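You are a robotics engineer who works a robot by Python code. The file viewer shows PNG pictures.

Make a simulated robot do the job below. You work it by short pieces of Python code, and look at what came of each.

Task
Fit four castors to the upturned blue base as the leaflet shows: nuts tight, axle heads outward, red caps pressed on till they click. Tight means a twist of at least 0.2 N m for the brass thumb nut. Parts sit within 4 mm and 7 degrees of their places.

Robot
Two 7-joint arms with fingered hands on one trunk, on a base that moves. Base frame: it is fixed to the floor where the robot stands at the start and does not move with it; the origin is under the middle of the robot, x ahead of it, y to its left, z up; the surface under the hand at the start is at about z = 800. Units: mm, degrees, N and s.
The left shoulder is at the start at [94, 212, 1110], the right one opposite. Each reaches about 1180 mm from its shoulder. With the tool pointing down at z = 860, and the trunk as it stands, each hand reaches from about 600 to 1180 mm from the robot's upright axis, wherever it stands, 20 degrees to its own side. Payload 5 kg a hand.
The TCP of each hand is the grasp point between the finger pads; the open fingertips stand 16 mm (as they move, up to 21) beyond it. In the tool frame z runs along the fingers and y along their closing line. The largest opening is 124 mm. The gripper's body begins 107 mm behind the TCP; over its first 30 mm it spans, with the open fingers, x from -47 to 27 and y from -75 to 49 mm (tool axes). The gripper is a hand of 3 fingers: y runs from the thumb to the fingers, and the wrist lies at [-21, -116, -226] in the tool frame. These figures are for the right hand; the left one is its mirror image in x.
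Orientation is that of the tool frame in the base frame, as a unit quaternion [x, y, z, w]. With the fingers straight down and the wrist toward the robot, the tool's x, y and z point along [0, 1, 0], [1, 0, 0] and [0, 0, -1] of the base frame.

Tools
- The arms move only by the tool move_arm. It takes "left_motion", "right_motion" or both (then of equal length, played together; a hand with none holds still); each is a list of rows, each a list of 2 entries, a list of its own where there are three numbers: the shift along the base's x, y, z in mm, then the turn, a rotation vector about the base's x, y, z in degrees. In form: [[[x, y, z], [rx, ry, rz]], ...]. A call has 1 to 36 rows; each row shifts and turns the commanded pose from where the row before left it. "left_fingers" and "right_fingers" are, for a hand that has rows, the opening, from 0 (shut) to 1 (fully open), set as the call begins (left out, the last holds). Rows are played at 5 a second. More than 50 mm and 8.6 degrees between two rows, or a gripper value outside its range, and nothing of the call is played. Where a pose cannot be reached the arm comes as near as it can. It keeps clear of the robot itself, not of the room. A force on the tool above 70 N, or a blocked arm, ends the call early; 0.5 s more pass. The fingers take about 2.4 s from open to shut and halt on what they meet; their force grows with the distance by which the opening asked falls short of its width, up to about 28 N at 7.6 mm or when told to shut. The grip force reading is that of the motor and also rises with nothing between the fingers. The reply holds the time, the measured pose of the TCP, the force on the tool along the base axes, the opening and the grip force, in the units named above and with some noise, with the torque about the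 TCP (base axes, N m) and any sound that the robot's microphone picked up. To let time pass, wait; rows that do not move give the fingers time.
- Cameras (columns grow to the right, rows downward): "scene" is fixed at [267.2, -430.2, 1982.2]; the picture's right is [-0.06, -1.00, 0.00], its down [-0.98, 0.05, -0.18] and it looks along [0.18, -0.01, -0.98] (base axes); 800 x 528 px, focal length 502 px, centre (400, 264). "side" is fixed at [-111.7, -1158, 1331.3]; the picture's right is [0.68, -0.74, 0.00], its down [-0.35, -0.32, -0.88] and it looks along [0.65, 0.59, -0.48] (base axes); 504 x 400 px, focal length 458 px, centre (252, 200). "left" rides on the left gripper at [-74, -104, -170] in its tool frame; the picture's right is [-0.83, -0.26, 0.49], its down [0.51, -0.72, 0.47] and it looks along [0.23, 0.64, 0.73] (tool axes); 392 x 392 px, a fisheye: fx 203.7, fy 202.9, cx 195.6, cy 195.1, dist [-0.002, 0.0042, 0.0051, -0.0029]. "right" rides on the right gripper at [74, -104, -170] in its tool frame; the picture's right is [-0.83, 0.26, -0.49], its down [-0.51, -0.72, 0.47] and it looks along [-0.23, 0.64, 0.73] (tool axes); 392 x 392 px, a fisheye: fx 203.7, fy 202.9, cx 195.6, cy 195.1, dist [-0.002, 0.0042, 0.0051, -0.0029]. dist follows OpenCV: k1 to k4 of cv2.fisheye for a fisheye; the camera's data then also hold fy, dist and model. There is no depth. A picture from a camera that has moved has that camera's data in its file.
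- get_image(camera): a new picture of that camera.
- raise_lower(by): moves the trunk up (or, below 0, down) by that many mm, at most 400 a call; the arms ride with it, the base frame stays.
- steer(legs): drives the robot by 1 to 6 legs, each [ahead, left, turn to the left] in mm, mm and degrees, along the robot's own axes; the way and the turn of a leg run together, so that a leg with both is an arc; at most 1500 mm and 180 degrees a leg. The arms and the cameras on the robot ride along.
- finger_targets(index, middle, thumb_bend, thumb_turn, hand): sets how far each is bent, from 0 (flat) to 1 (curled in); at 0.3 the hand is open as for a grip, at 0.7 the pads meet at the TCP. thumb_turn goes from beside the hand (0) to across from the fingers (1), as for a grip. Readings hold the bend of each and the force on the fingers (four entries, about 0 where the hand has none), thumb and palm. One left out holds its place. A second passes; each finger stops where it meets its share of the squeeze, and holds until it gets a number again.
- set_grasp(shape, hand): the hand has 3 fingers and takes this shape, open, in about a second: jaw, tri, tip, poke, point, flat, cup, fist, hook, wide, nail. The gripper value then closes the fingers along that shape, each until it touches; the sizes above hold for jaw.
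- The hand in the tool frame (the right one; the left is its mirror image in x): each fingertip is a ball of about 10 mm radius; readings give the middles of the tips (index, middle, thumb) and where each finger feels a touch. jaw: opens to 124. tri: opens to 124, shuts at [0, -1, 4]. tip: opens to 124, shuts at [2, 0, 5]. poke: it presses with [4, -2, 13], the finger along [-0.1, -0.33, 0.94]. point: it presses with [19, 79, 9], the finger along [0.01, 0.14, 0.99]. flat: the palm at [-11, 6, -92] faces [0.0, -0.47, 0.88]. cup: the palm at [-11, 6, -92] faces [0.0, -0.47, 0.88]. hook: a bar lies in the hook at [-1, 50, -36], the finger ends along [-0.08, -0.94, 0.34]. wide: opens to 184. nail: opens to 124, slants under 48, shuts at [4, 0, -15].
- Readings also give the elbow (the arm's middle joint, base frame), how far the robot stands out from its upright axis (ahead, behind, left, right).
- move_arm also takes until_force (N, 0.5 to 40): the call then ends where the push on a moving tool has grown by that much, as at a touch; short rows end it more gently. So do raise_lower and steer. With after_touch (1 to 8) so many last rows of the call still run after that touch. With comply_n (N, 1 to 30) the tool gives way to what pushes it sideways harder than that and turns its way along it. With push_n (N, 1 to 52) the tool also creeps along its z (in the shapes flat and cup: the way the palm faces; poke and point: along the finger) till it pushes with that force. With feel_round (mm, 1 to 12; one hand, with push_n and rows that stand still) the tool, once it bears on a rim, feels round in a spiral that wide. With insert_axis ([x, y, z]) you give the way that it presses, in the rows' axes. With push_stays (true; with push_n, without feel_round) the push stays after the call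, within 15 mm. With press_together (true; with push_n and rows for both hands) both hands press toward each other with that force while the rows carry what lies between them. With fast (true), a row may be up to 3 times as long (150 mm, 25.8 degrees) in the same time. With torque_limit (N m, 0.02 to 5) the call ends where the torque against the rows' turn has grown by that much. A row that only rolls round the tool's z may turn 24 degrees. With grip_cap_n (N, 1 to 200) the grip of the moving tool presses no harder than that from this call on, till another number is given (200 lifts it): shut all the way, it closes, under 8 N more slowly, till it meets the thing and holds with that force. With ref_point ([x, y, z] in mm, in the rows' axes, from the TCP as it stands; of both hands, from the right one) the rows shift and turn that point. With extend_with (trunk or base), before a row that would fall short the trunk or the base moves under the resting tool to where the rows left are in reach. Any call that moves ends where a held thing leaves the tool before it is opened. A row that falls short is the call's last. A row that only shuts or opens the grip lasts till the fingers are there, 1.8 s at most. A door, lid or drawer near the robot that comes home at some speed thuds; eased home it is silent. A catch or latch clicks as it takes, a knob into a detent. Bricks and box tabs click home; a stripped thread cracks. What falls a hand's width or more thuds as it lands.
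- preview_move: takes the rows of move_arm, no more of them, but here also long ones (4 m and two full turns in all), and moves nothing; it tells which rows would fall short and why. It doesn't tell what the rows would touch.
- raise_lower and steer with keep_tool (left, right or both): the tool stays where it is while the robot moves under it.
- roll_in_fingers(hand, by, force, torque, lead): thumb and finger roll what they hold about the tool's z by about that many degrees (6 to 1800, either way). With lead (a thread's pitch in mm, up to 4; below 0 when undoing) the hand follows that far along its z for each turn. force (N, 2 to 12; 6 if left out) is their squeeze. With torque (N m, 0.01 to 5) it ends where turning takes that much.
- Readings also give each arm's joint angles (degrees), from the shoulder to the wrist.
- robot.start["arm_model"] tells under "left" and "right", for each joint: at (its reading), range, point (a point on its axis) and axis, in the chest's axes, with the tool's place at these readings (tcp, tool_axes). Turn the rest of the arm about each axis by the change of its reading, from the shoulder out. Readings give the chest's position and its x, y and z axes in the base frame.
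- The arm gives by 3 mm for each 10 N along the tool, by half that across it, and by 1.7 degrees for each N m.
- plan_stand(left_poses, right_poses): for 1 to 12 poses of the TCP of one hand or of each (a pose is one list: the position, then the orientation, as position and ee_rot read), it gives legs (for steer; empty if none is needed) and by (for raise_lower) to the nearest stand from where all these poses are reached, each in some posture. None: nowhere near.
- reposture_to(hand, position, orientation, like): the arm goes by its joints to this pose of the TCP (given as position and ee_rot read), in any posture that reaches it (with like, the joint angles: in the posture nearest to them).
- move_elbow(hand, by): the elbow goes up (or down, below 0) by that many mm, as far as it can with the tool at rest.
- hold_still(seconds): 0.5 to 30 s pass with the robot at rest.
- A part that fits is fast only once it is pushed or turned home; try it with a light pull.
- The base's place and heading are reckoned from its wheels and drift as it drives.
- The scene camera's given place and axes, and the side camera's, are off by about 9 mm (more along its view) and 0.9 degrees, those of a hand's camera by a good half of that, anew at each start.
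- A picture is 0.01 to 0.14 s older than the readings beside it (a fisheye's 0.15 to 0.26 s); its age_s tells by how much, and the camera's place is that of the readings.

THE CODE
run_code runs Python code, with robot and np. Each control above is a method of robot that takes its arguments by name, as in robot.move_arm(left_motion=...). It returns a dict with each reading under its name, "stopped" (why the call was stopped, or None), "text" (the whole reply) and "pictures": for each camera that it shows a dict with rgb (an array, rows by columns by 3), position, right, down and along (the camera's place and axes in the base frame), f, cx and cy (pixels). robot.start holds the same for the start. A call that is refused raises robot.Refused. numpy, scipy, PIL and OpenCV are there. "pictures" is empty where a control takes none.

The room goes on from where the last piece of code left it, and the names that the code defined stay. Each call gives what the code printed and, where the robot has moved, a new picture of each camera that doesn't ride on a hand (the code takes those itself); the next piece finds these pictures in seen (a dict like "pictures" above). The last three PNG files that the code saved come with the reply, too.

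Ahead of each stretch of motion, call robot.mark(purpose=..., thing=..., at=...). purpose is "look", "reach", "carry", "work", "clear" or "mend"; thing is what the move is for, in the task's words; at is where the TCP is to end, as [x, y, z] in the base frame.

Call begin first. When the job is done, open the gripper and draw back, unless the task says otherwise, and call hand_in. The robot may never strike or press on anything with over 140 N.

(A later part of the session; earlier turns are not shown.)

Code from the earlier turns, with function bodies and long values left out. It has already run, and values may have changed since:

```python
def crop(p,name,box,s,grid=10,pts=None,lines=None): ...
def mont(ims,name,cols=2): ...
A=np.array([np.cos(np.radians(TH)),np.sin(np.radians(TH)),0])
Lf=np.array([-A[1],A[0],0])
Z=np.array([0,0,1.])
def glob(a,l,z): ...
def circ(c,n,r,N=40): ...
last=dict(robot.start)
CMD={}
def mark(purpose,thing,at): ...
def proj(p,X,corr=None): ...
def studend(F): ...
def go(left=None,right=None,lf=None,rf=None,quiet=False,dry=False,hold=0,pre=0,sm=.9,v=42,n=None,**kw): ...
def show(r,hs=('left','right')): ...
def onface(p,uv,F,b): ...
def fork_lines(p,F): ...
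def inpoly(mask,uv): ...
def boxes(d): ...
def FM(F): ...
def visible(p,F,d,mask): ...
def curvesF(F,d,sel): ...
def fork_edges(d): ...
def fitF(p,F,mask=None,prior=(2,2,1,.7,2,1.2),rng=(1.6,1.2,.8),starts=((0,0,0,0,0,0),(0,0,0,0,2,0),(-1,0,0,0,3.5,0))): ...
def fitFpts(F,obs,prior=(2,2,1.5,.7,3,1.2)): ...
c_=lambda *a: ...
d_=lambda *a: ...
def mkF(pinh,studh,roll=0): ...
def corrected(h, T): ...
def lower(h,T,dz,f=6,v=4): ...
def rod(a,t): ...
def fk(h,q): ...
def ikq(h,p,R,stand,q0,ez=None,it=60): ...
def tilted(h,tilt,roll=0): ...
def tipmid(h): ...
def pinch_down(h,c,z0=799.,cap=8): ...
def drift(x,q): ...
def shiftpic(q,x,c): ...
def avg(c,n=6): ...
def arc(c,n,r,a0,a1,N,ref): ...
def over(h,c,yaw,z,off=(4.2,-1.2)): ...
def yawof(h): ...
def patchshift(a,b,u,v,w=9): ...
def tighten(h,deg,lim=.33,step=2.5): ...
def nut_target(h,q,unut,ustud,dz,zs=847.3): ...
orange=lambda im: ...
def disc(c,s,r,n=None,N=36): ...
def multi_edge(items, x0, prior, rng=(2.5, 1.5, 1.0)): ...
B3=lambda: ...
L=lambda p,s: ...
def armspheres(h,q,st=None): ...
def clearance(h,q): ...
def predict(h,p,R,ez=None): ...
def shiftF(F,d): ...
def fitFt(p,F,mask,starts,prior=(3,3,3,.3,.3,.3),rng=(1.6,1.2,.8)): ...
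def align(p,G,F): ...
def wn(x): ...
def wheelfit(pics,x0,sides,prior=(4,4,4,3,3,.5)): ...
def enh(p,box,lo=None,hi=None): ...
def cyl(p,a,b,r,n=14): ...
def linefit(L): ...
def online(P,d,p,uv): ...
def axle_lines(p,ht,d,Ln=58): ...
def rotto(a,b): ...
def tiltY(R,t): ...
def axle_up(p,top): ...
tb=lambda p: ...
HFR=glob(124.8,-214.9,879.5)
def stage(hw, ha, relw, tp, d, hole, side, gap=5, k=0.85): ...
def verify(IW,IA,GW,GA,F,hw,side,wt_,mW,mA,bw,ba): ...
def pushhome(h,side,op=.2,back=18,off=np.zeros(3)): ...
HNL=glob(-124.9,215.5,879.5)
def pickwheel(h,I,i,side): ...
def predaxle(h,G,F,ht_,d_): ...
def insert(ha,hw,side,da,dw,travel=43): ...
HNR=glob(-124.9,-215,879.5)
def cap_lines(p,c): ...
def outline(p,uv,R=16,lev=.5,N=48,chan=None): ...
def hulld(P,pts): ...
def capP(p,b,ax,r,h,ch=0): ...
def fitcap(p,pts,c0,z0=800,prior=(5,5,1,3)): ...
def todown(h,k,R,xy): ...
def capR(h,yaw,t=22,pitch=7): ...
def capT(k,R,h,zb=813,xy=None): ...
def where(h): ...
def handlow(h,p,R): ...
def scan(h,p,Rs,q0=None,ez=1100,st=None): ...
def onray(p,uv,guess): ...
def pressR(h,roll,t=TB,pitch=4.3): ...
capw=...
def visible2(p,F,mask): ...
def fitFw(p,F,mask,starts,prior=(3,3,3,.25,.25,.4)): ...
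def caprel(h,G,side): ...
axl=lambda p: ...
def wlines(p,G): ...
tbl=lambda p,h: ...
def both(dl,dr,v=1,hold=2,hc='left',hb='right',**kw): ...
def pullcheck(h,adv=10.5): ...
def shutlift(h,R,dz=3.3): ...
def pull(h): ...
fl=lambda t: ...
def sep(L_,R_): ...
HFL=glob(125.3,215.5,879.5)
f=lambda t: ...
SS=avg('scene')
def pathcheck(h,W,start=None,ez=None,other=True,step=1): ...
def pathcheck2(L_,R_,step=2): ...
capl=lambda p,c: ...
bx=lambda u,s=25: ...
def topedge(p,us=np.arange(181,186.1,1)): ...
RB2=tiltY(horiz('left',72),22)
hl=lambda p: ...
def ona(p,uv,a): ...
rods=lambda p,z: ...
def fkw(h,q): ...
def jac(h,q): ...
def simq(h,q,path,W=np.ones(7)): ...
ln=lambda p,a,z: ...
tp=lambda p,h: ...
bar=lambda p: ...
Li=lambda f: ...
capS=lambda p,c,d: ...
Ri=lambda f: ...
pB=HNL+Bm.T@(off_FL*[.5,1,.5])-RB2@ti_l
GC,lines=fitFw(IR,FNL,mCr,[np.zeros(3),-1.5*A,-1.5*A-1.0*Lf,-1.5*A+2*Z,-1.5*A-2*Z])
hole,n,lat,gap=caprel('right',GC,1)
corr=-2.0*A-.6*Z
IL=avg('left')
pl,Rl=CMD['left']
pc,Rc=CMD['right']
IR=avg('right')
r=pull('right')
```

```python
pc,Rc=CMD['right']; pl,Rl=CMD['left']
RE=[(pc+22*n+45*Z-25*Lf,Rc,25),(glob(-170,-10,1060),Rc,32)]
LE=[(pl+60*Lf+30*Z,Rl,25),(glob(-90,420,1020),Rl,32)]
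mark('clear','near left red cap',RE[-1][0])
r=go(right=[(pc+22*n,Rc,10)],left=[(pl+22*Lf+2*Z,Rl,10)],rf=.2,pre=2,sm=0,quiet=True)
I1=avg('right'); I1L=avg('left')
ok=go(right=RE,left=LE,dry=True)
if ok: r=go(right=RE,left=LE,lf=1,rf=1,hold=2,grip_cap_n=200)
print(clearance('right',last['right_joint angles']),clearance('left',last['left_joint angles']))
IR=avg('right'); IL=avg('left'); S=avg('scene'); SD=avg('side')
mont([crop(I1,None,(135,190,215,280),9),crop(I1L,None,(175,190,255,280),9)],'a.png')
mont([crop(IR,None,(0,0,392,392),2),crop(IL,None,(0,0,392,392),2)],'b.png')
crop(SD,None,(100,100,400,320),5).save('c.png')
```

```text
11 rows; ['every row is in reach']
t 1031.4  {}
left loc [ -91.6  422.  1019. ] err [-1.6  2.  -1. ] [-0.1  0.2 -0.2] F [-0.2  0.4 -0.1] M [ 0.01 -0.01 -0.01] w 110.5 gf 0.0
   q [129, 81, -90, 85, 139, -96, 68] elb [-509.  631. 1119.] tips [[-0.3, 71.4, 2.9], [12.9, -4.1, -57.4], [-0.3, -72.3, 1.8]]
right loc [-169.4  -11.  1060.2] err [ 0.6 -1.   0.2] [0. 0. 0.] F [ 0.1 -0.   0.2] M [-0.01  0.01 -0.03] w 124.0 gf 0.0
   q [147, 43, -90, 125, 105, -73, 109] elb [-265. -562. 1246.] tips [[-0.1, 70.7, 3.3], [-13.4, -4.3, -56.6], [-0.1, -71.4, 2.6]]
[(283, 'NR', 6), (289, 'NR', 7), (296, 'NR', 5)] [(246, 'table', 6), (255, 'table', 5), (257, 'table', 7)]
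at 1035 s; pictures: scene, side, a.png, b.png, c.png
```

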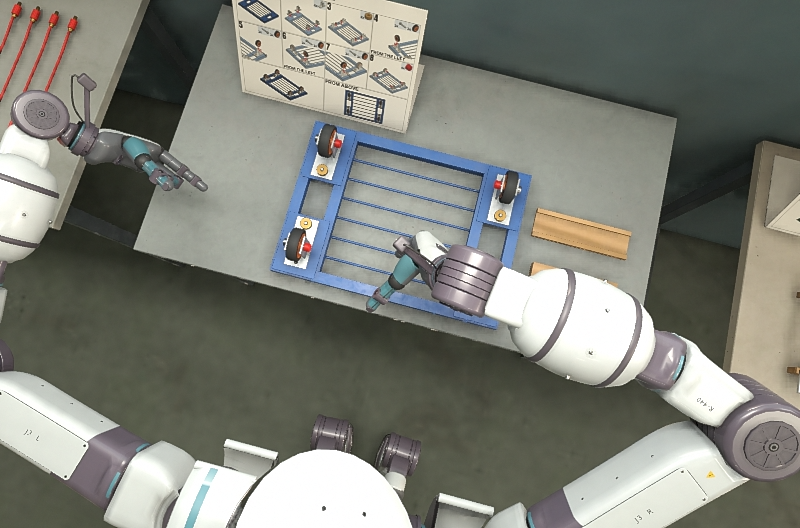

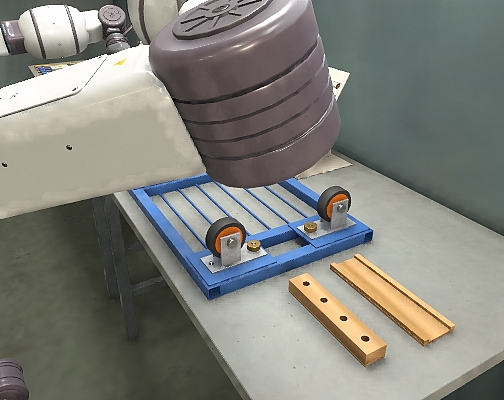

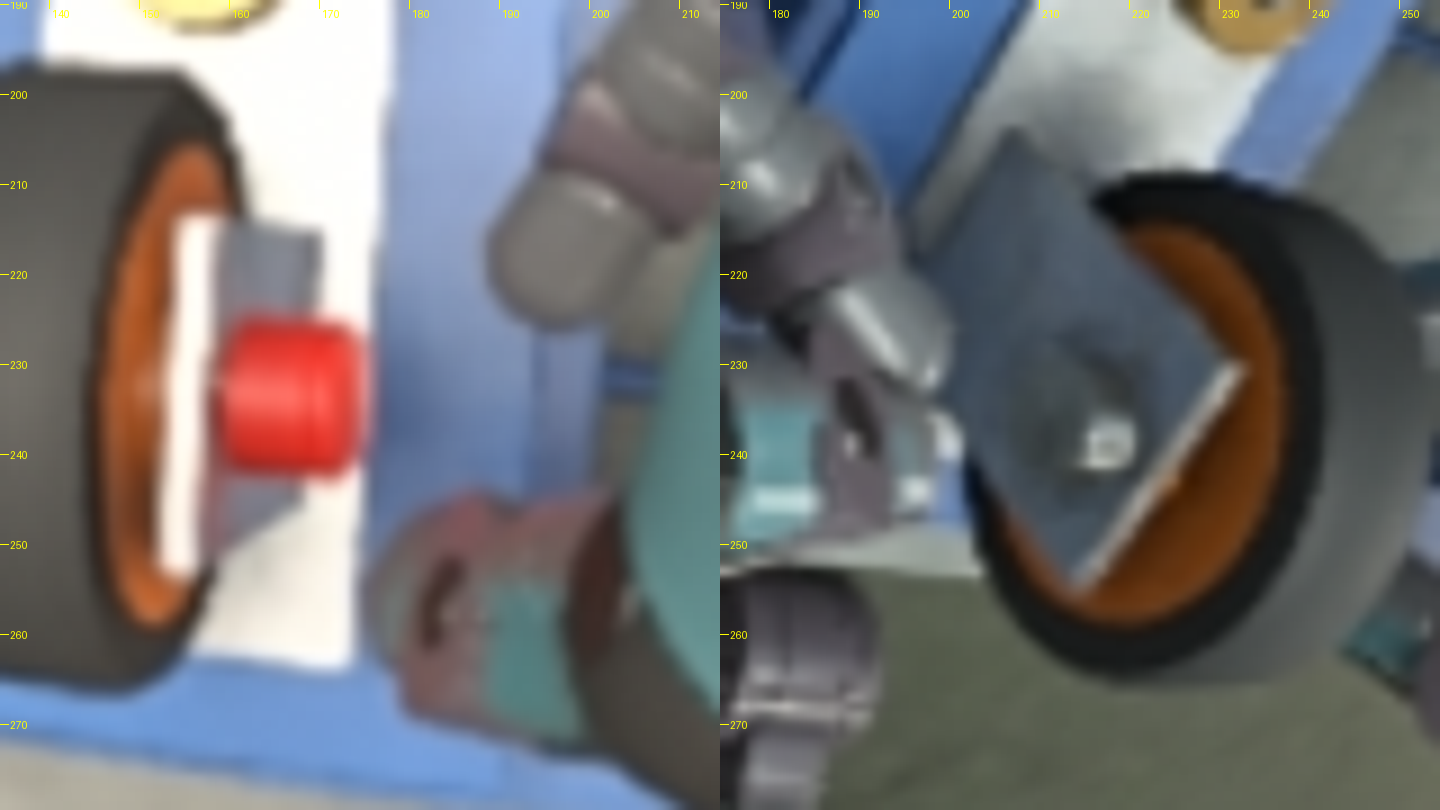

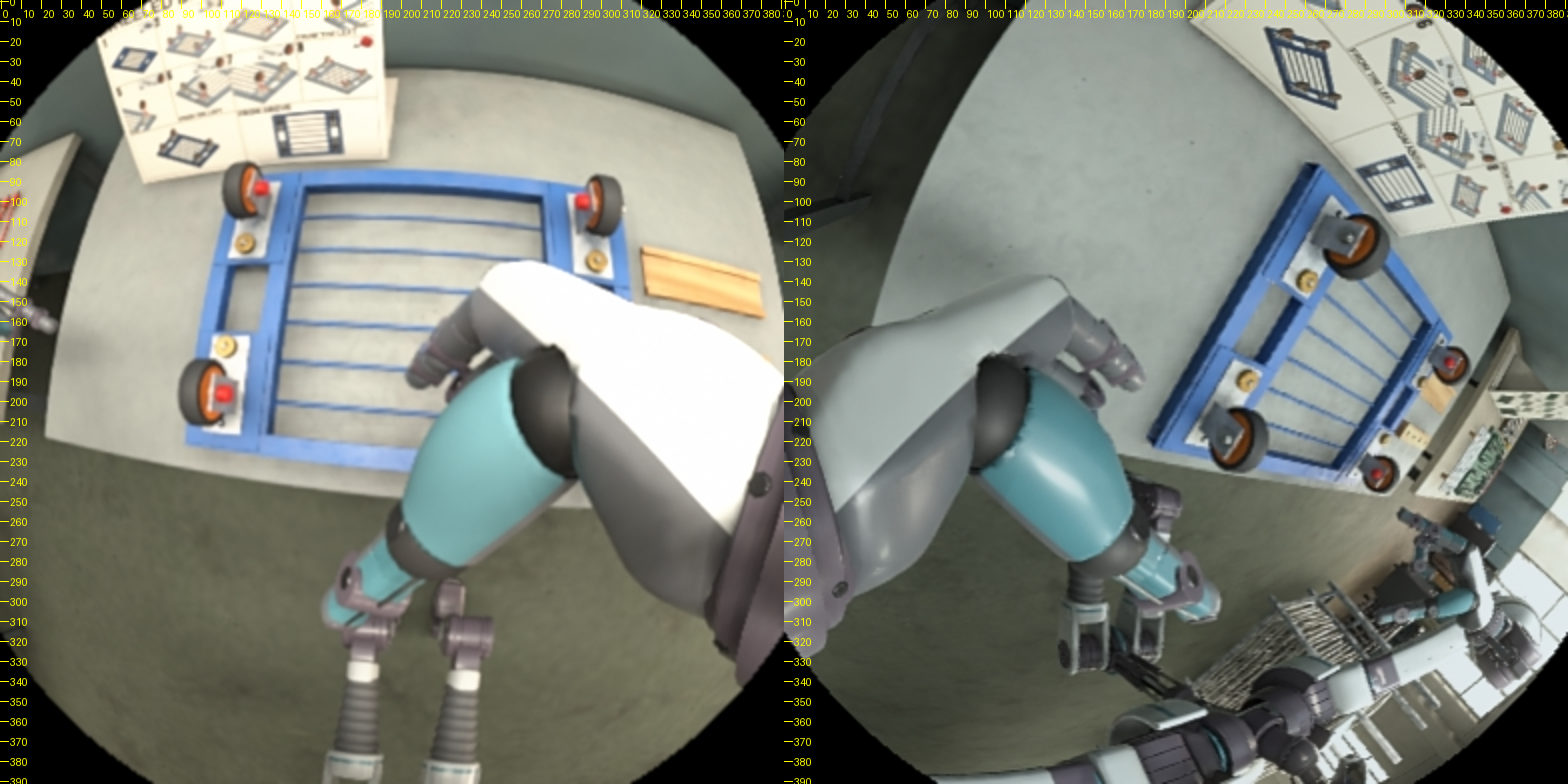

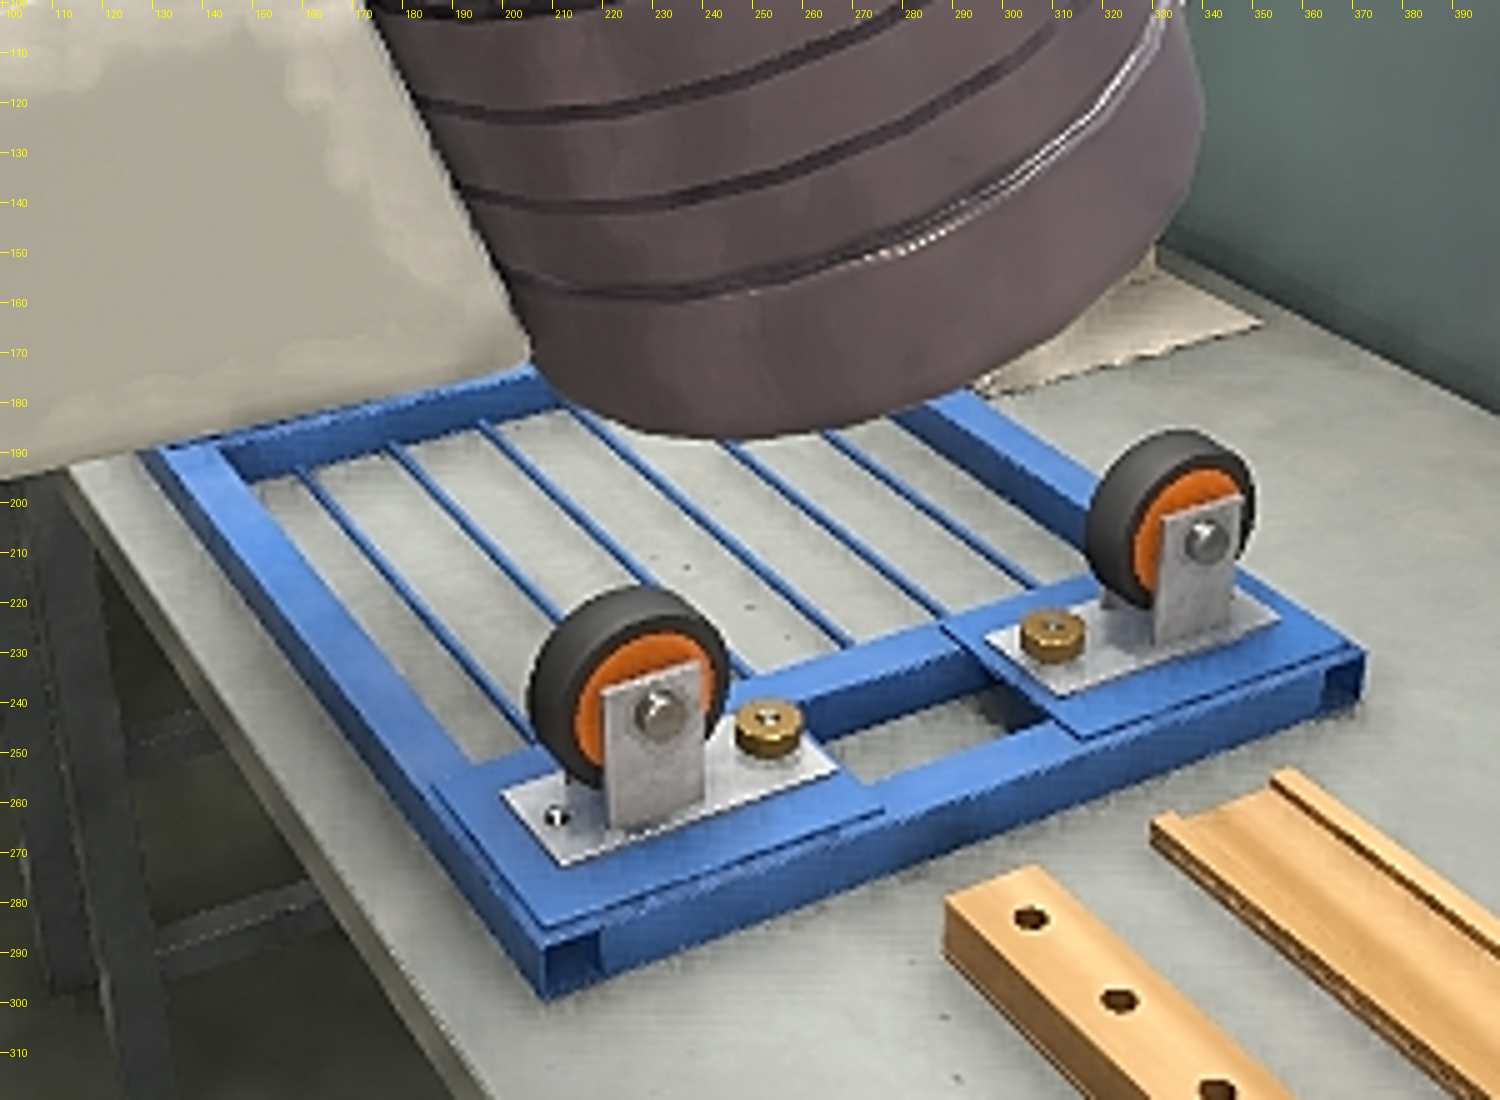

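```python
def capo(p,H,s): return [proj(p,circ(H-s*(20+z)*Lf,Lf,9)) for z in(0,11.8)]
tiles=[]
for p,H,s in ((IR,HFL,1),(IR,HNL,1),(IR,HFR,-1),(IL,HNR,-1)):
    u=proj(p,np.array([H-s*25*Lf]))[0]; tiles.append(crop(p,None,bx(u,20),11,lines=capo(p,H,s)))
mont(tiles,'a.png')
for nm,(u,v) in dict(baseFL=(318,124),baseNL=(274,268),baseFR=(528,176),tray=(626,234),leaflet=(404,128)).items():
    try: print(nm,np.round(patchshift(S,SS,u,v),2))
    except Exception as e: print(nm,e)
```

```text
baseFL setting an array element with a sequence. The requested array has an inhomogeneous shape after 1 dimensions. The detected shape was (2,) + inhomogeneous part.
baseNL setting an array element with a sequence. The requested array has an inhomogeneous shape after 1 dimensions. The detected shape was (2,) + inhomogeneous part.
baseFR setting an array element with a sequence. The requested array has an inhomogeneous shape after 1 dimensions. The detected shape was (2,) + inhomogeneous part.
tray setting an array element with a sequence. The requested array has an inhomogeneous shape after 1 dimensions. The detected shape was (2,) + inhomogeneous part.
leaflet setting an array element with a sequence. The requested array has an inhomogeneous shape after 1 dimensions. The detected shape was (2,) + inhomogeneous part.
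at 1035 s; pictures: a.png
```

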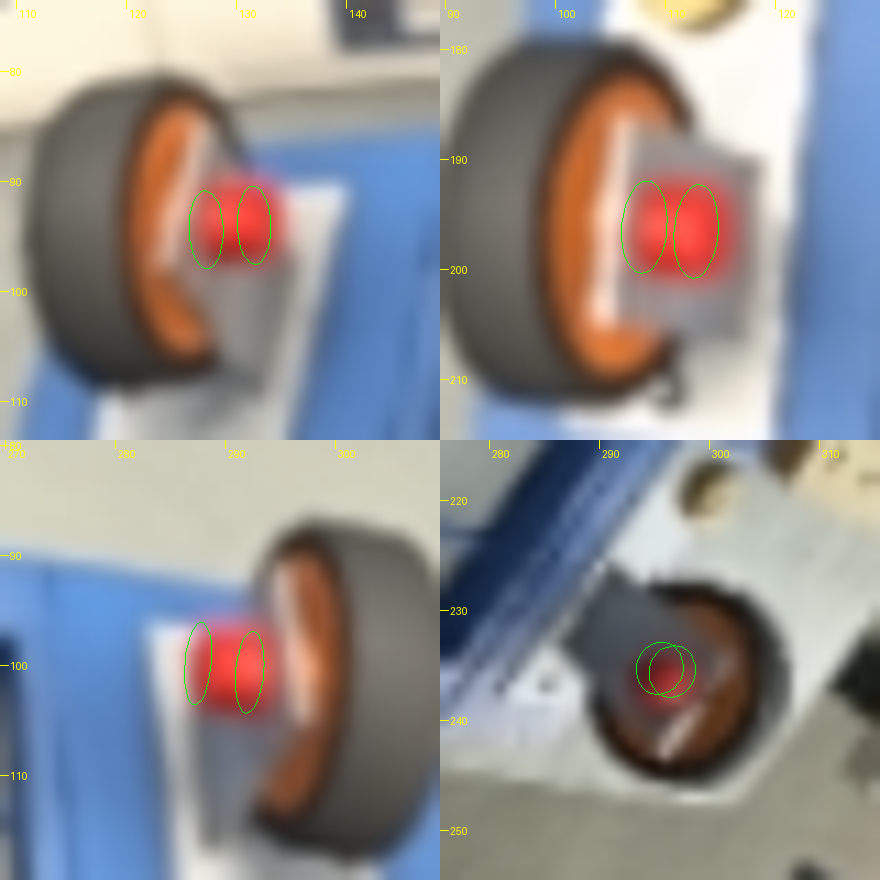

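```python
for nm,(u,v) in dict(baseFL=(318,124),baseNL=(274,268),baseFR=(528,176),tray=(626,234),leaflet=(404,128)).items():
    print(nm,patchshift(S,SS,u,v))
```

```text
baseFL (array([ 0.02, -0.03]), np.float64(3.4704913900951198))
baseNL (array([0., 0.]), np.float64(1.0414810323261747))
baseFR (array([ 0.03, -0.03]), np.float64(0.568394950354417))
tray (array([-0., -0.]), np.float64(0.4007433043981905))
leaflet (array([0., 0.]), np.float64(40.246734619140625))
at 1035 s; pictures: none, as the robot has not moved
```

Request:
hand_in()

```text
Handed in.
```

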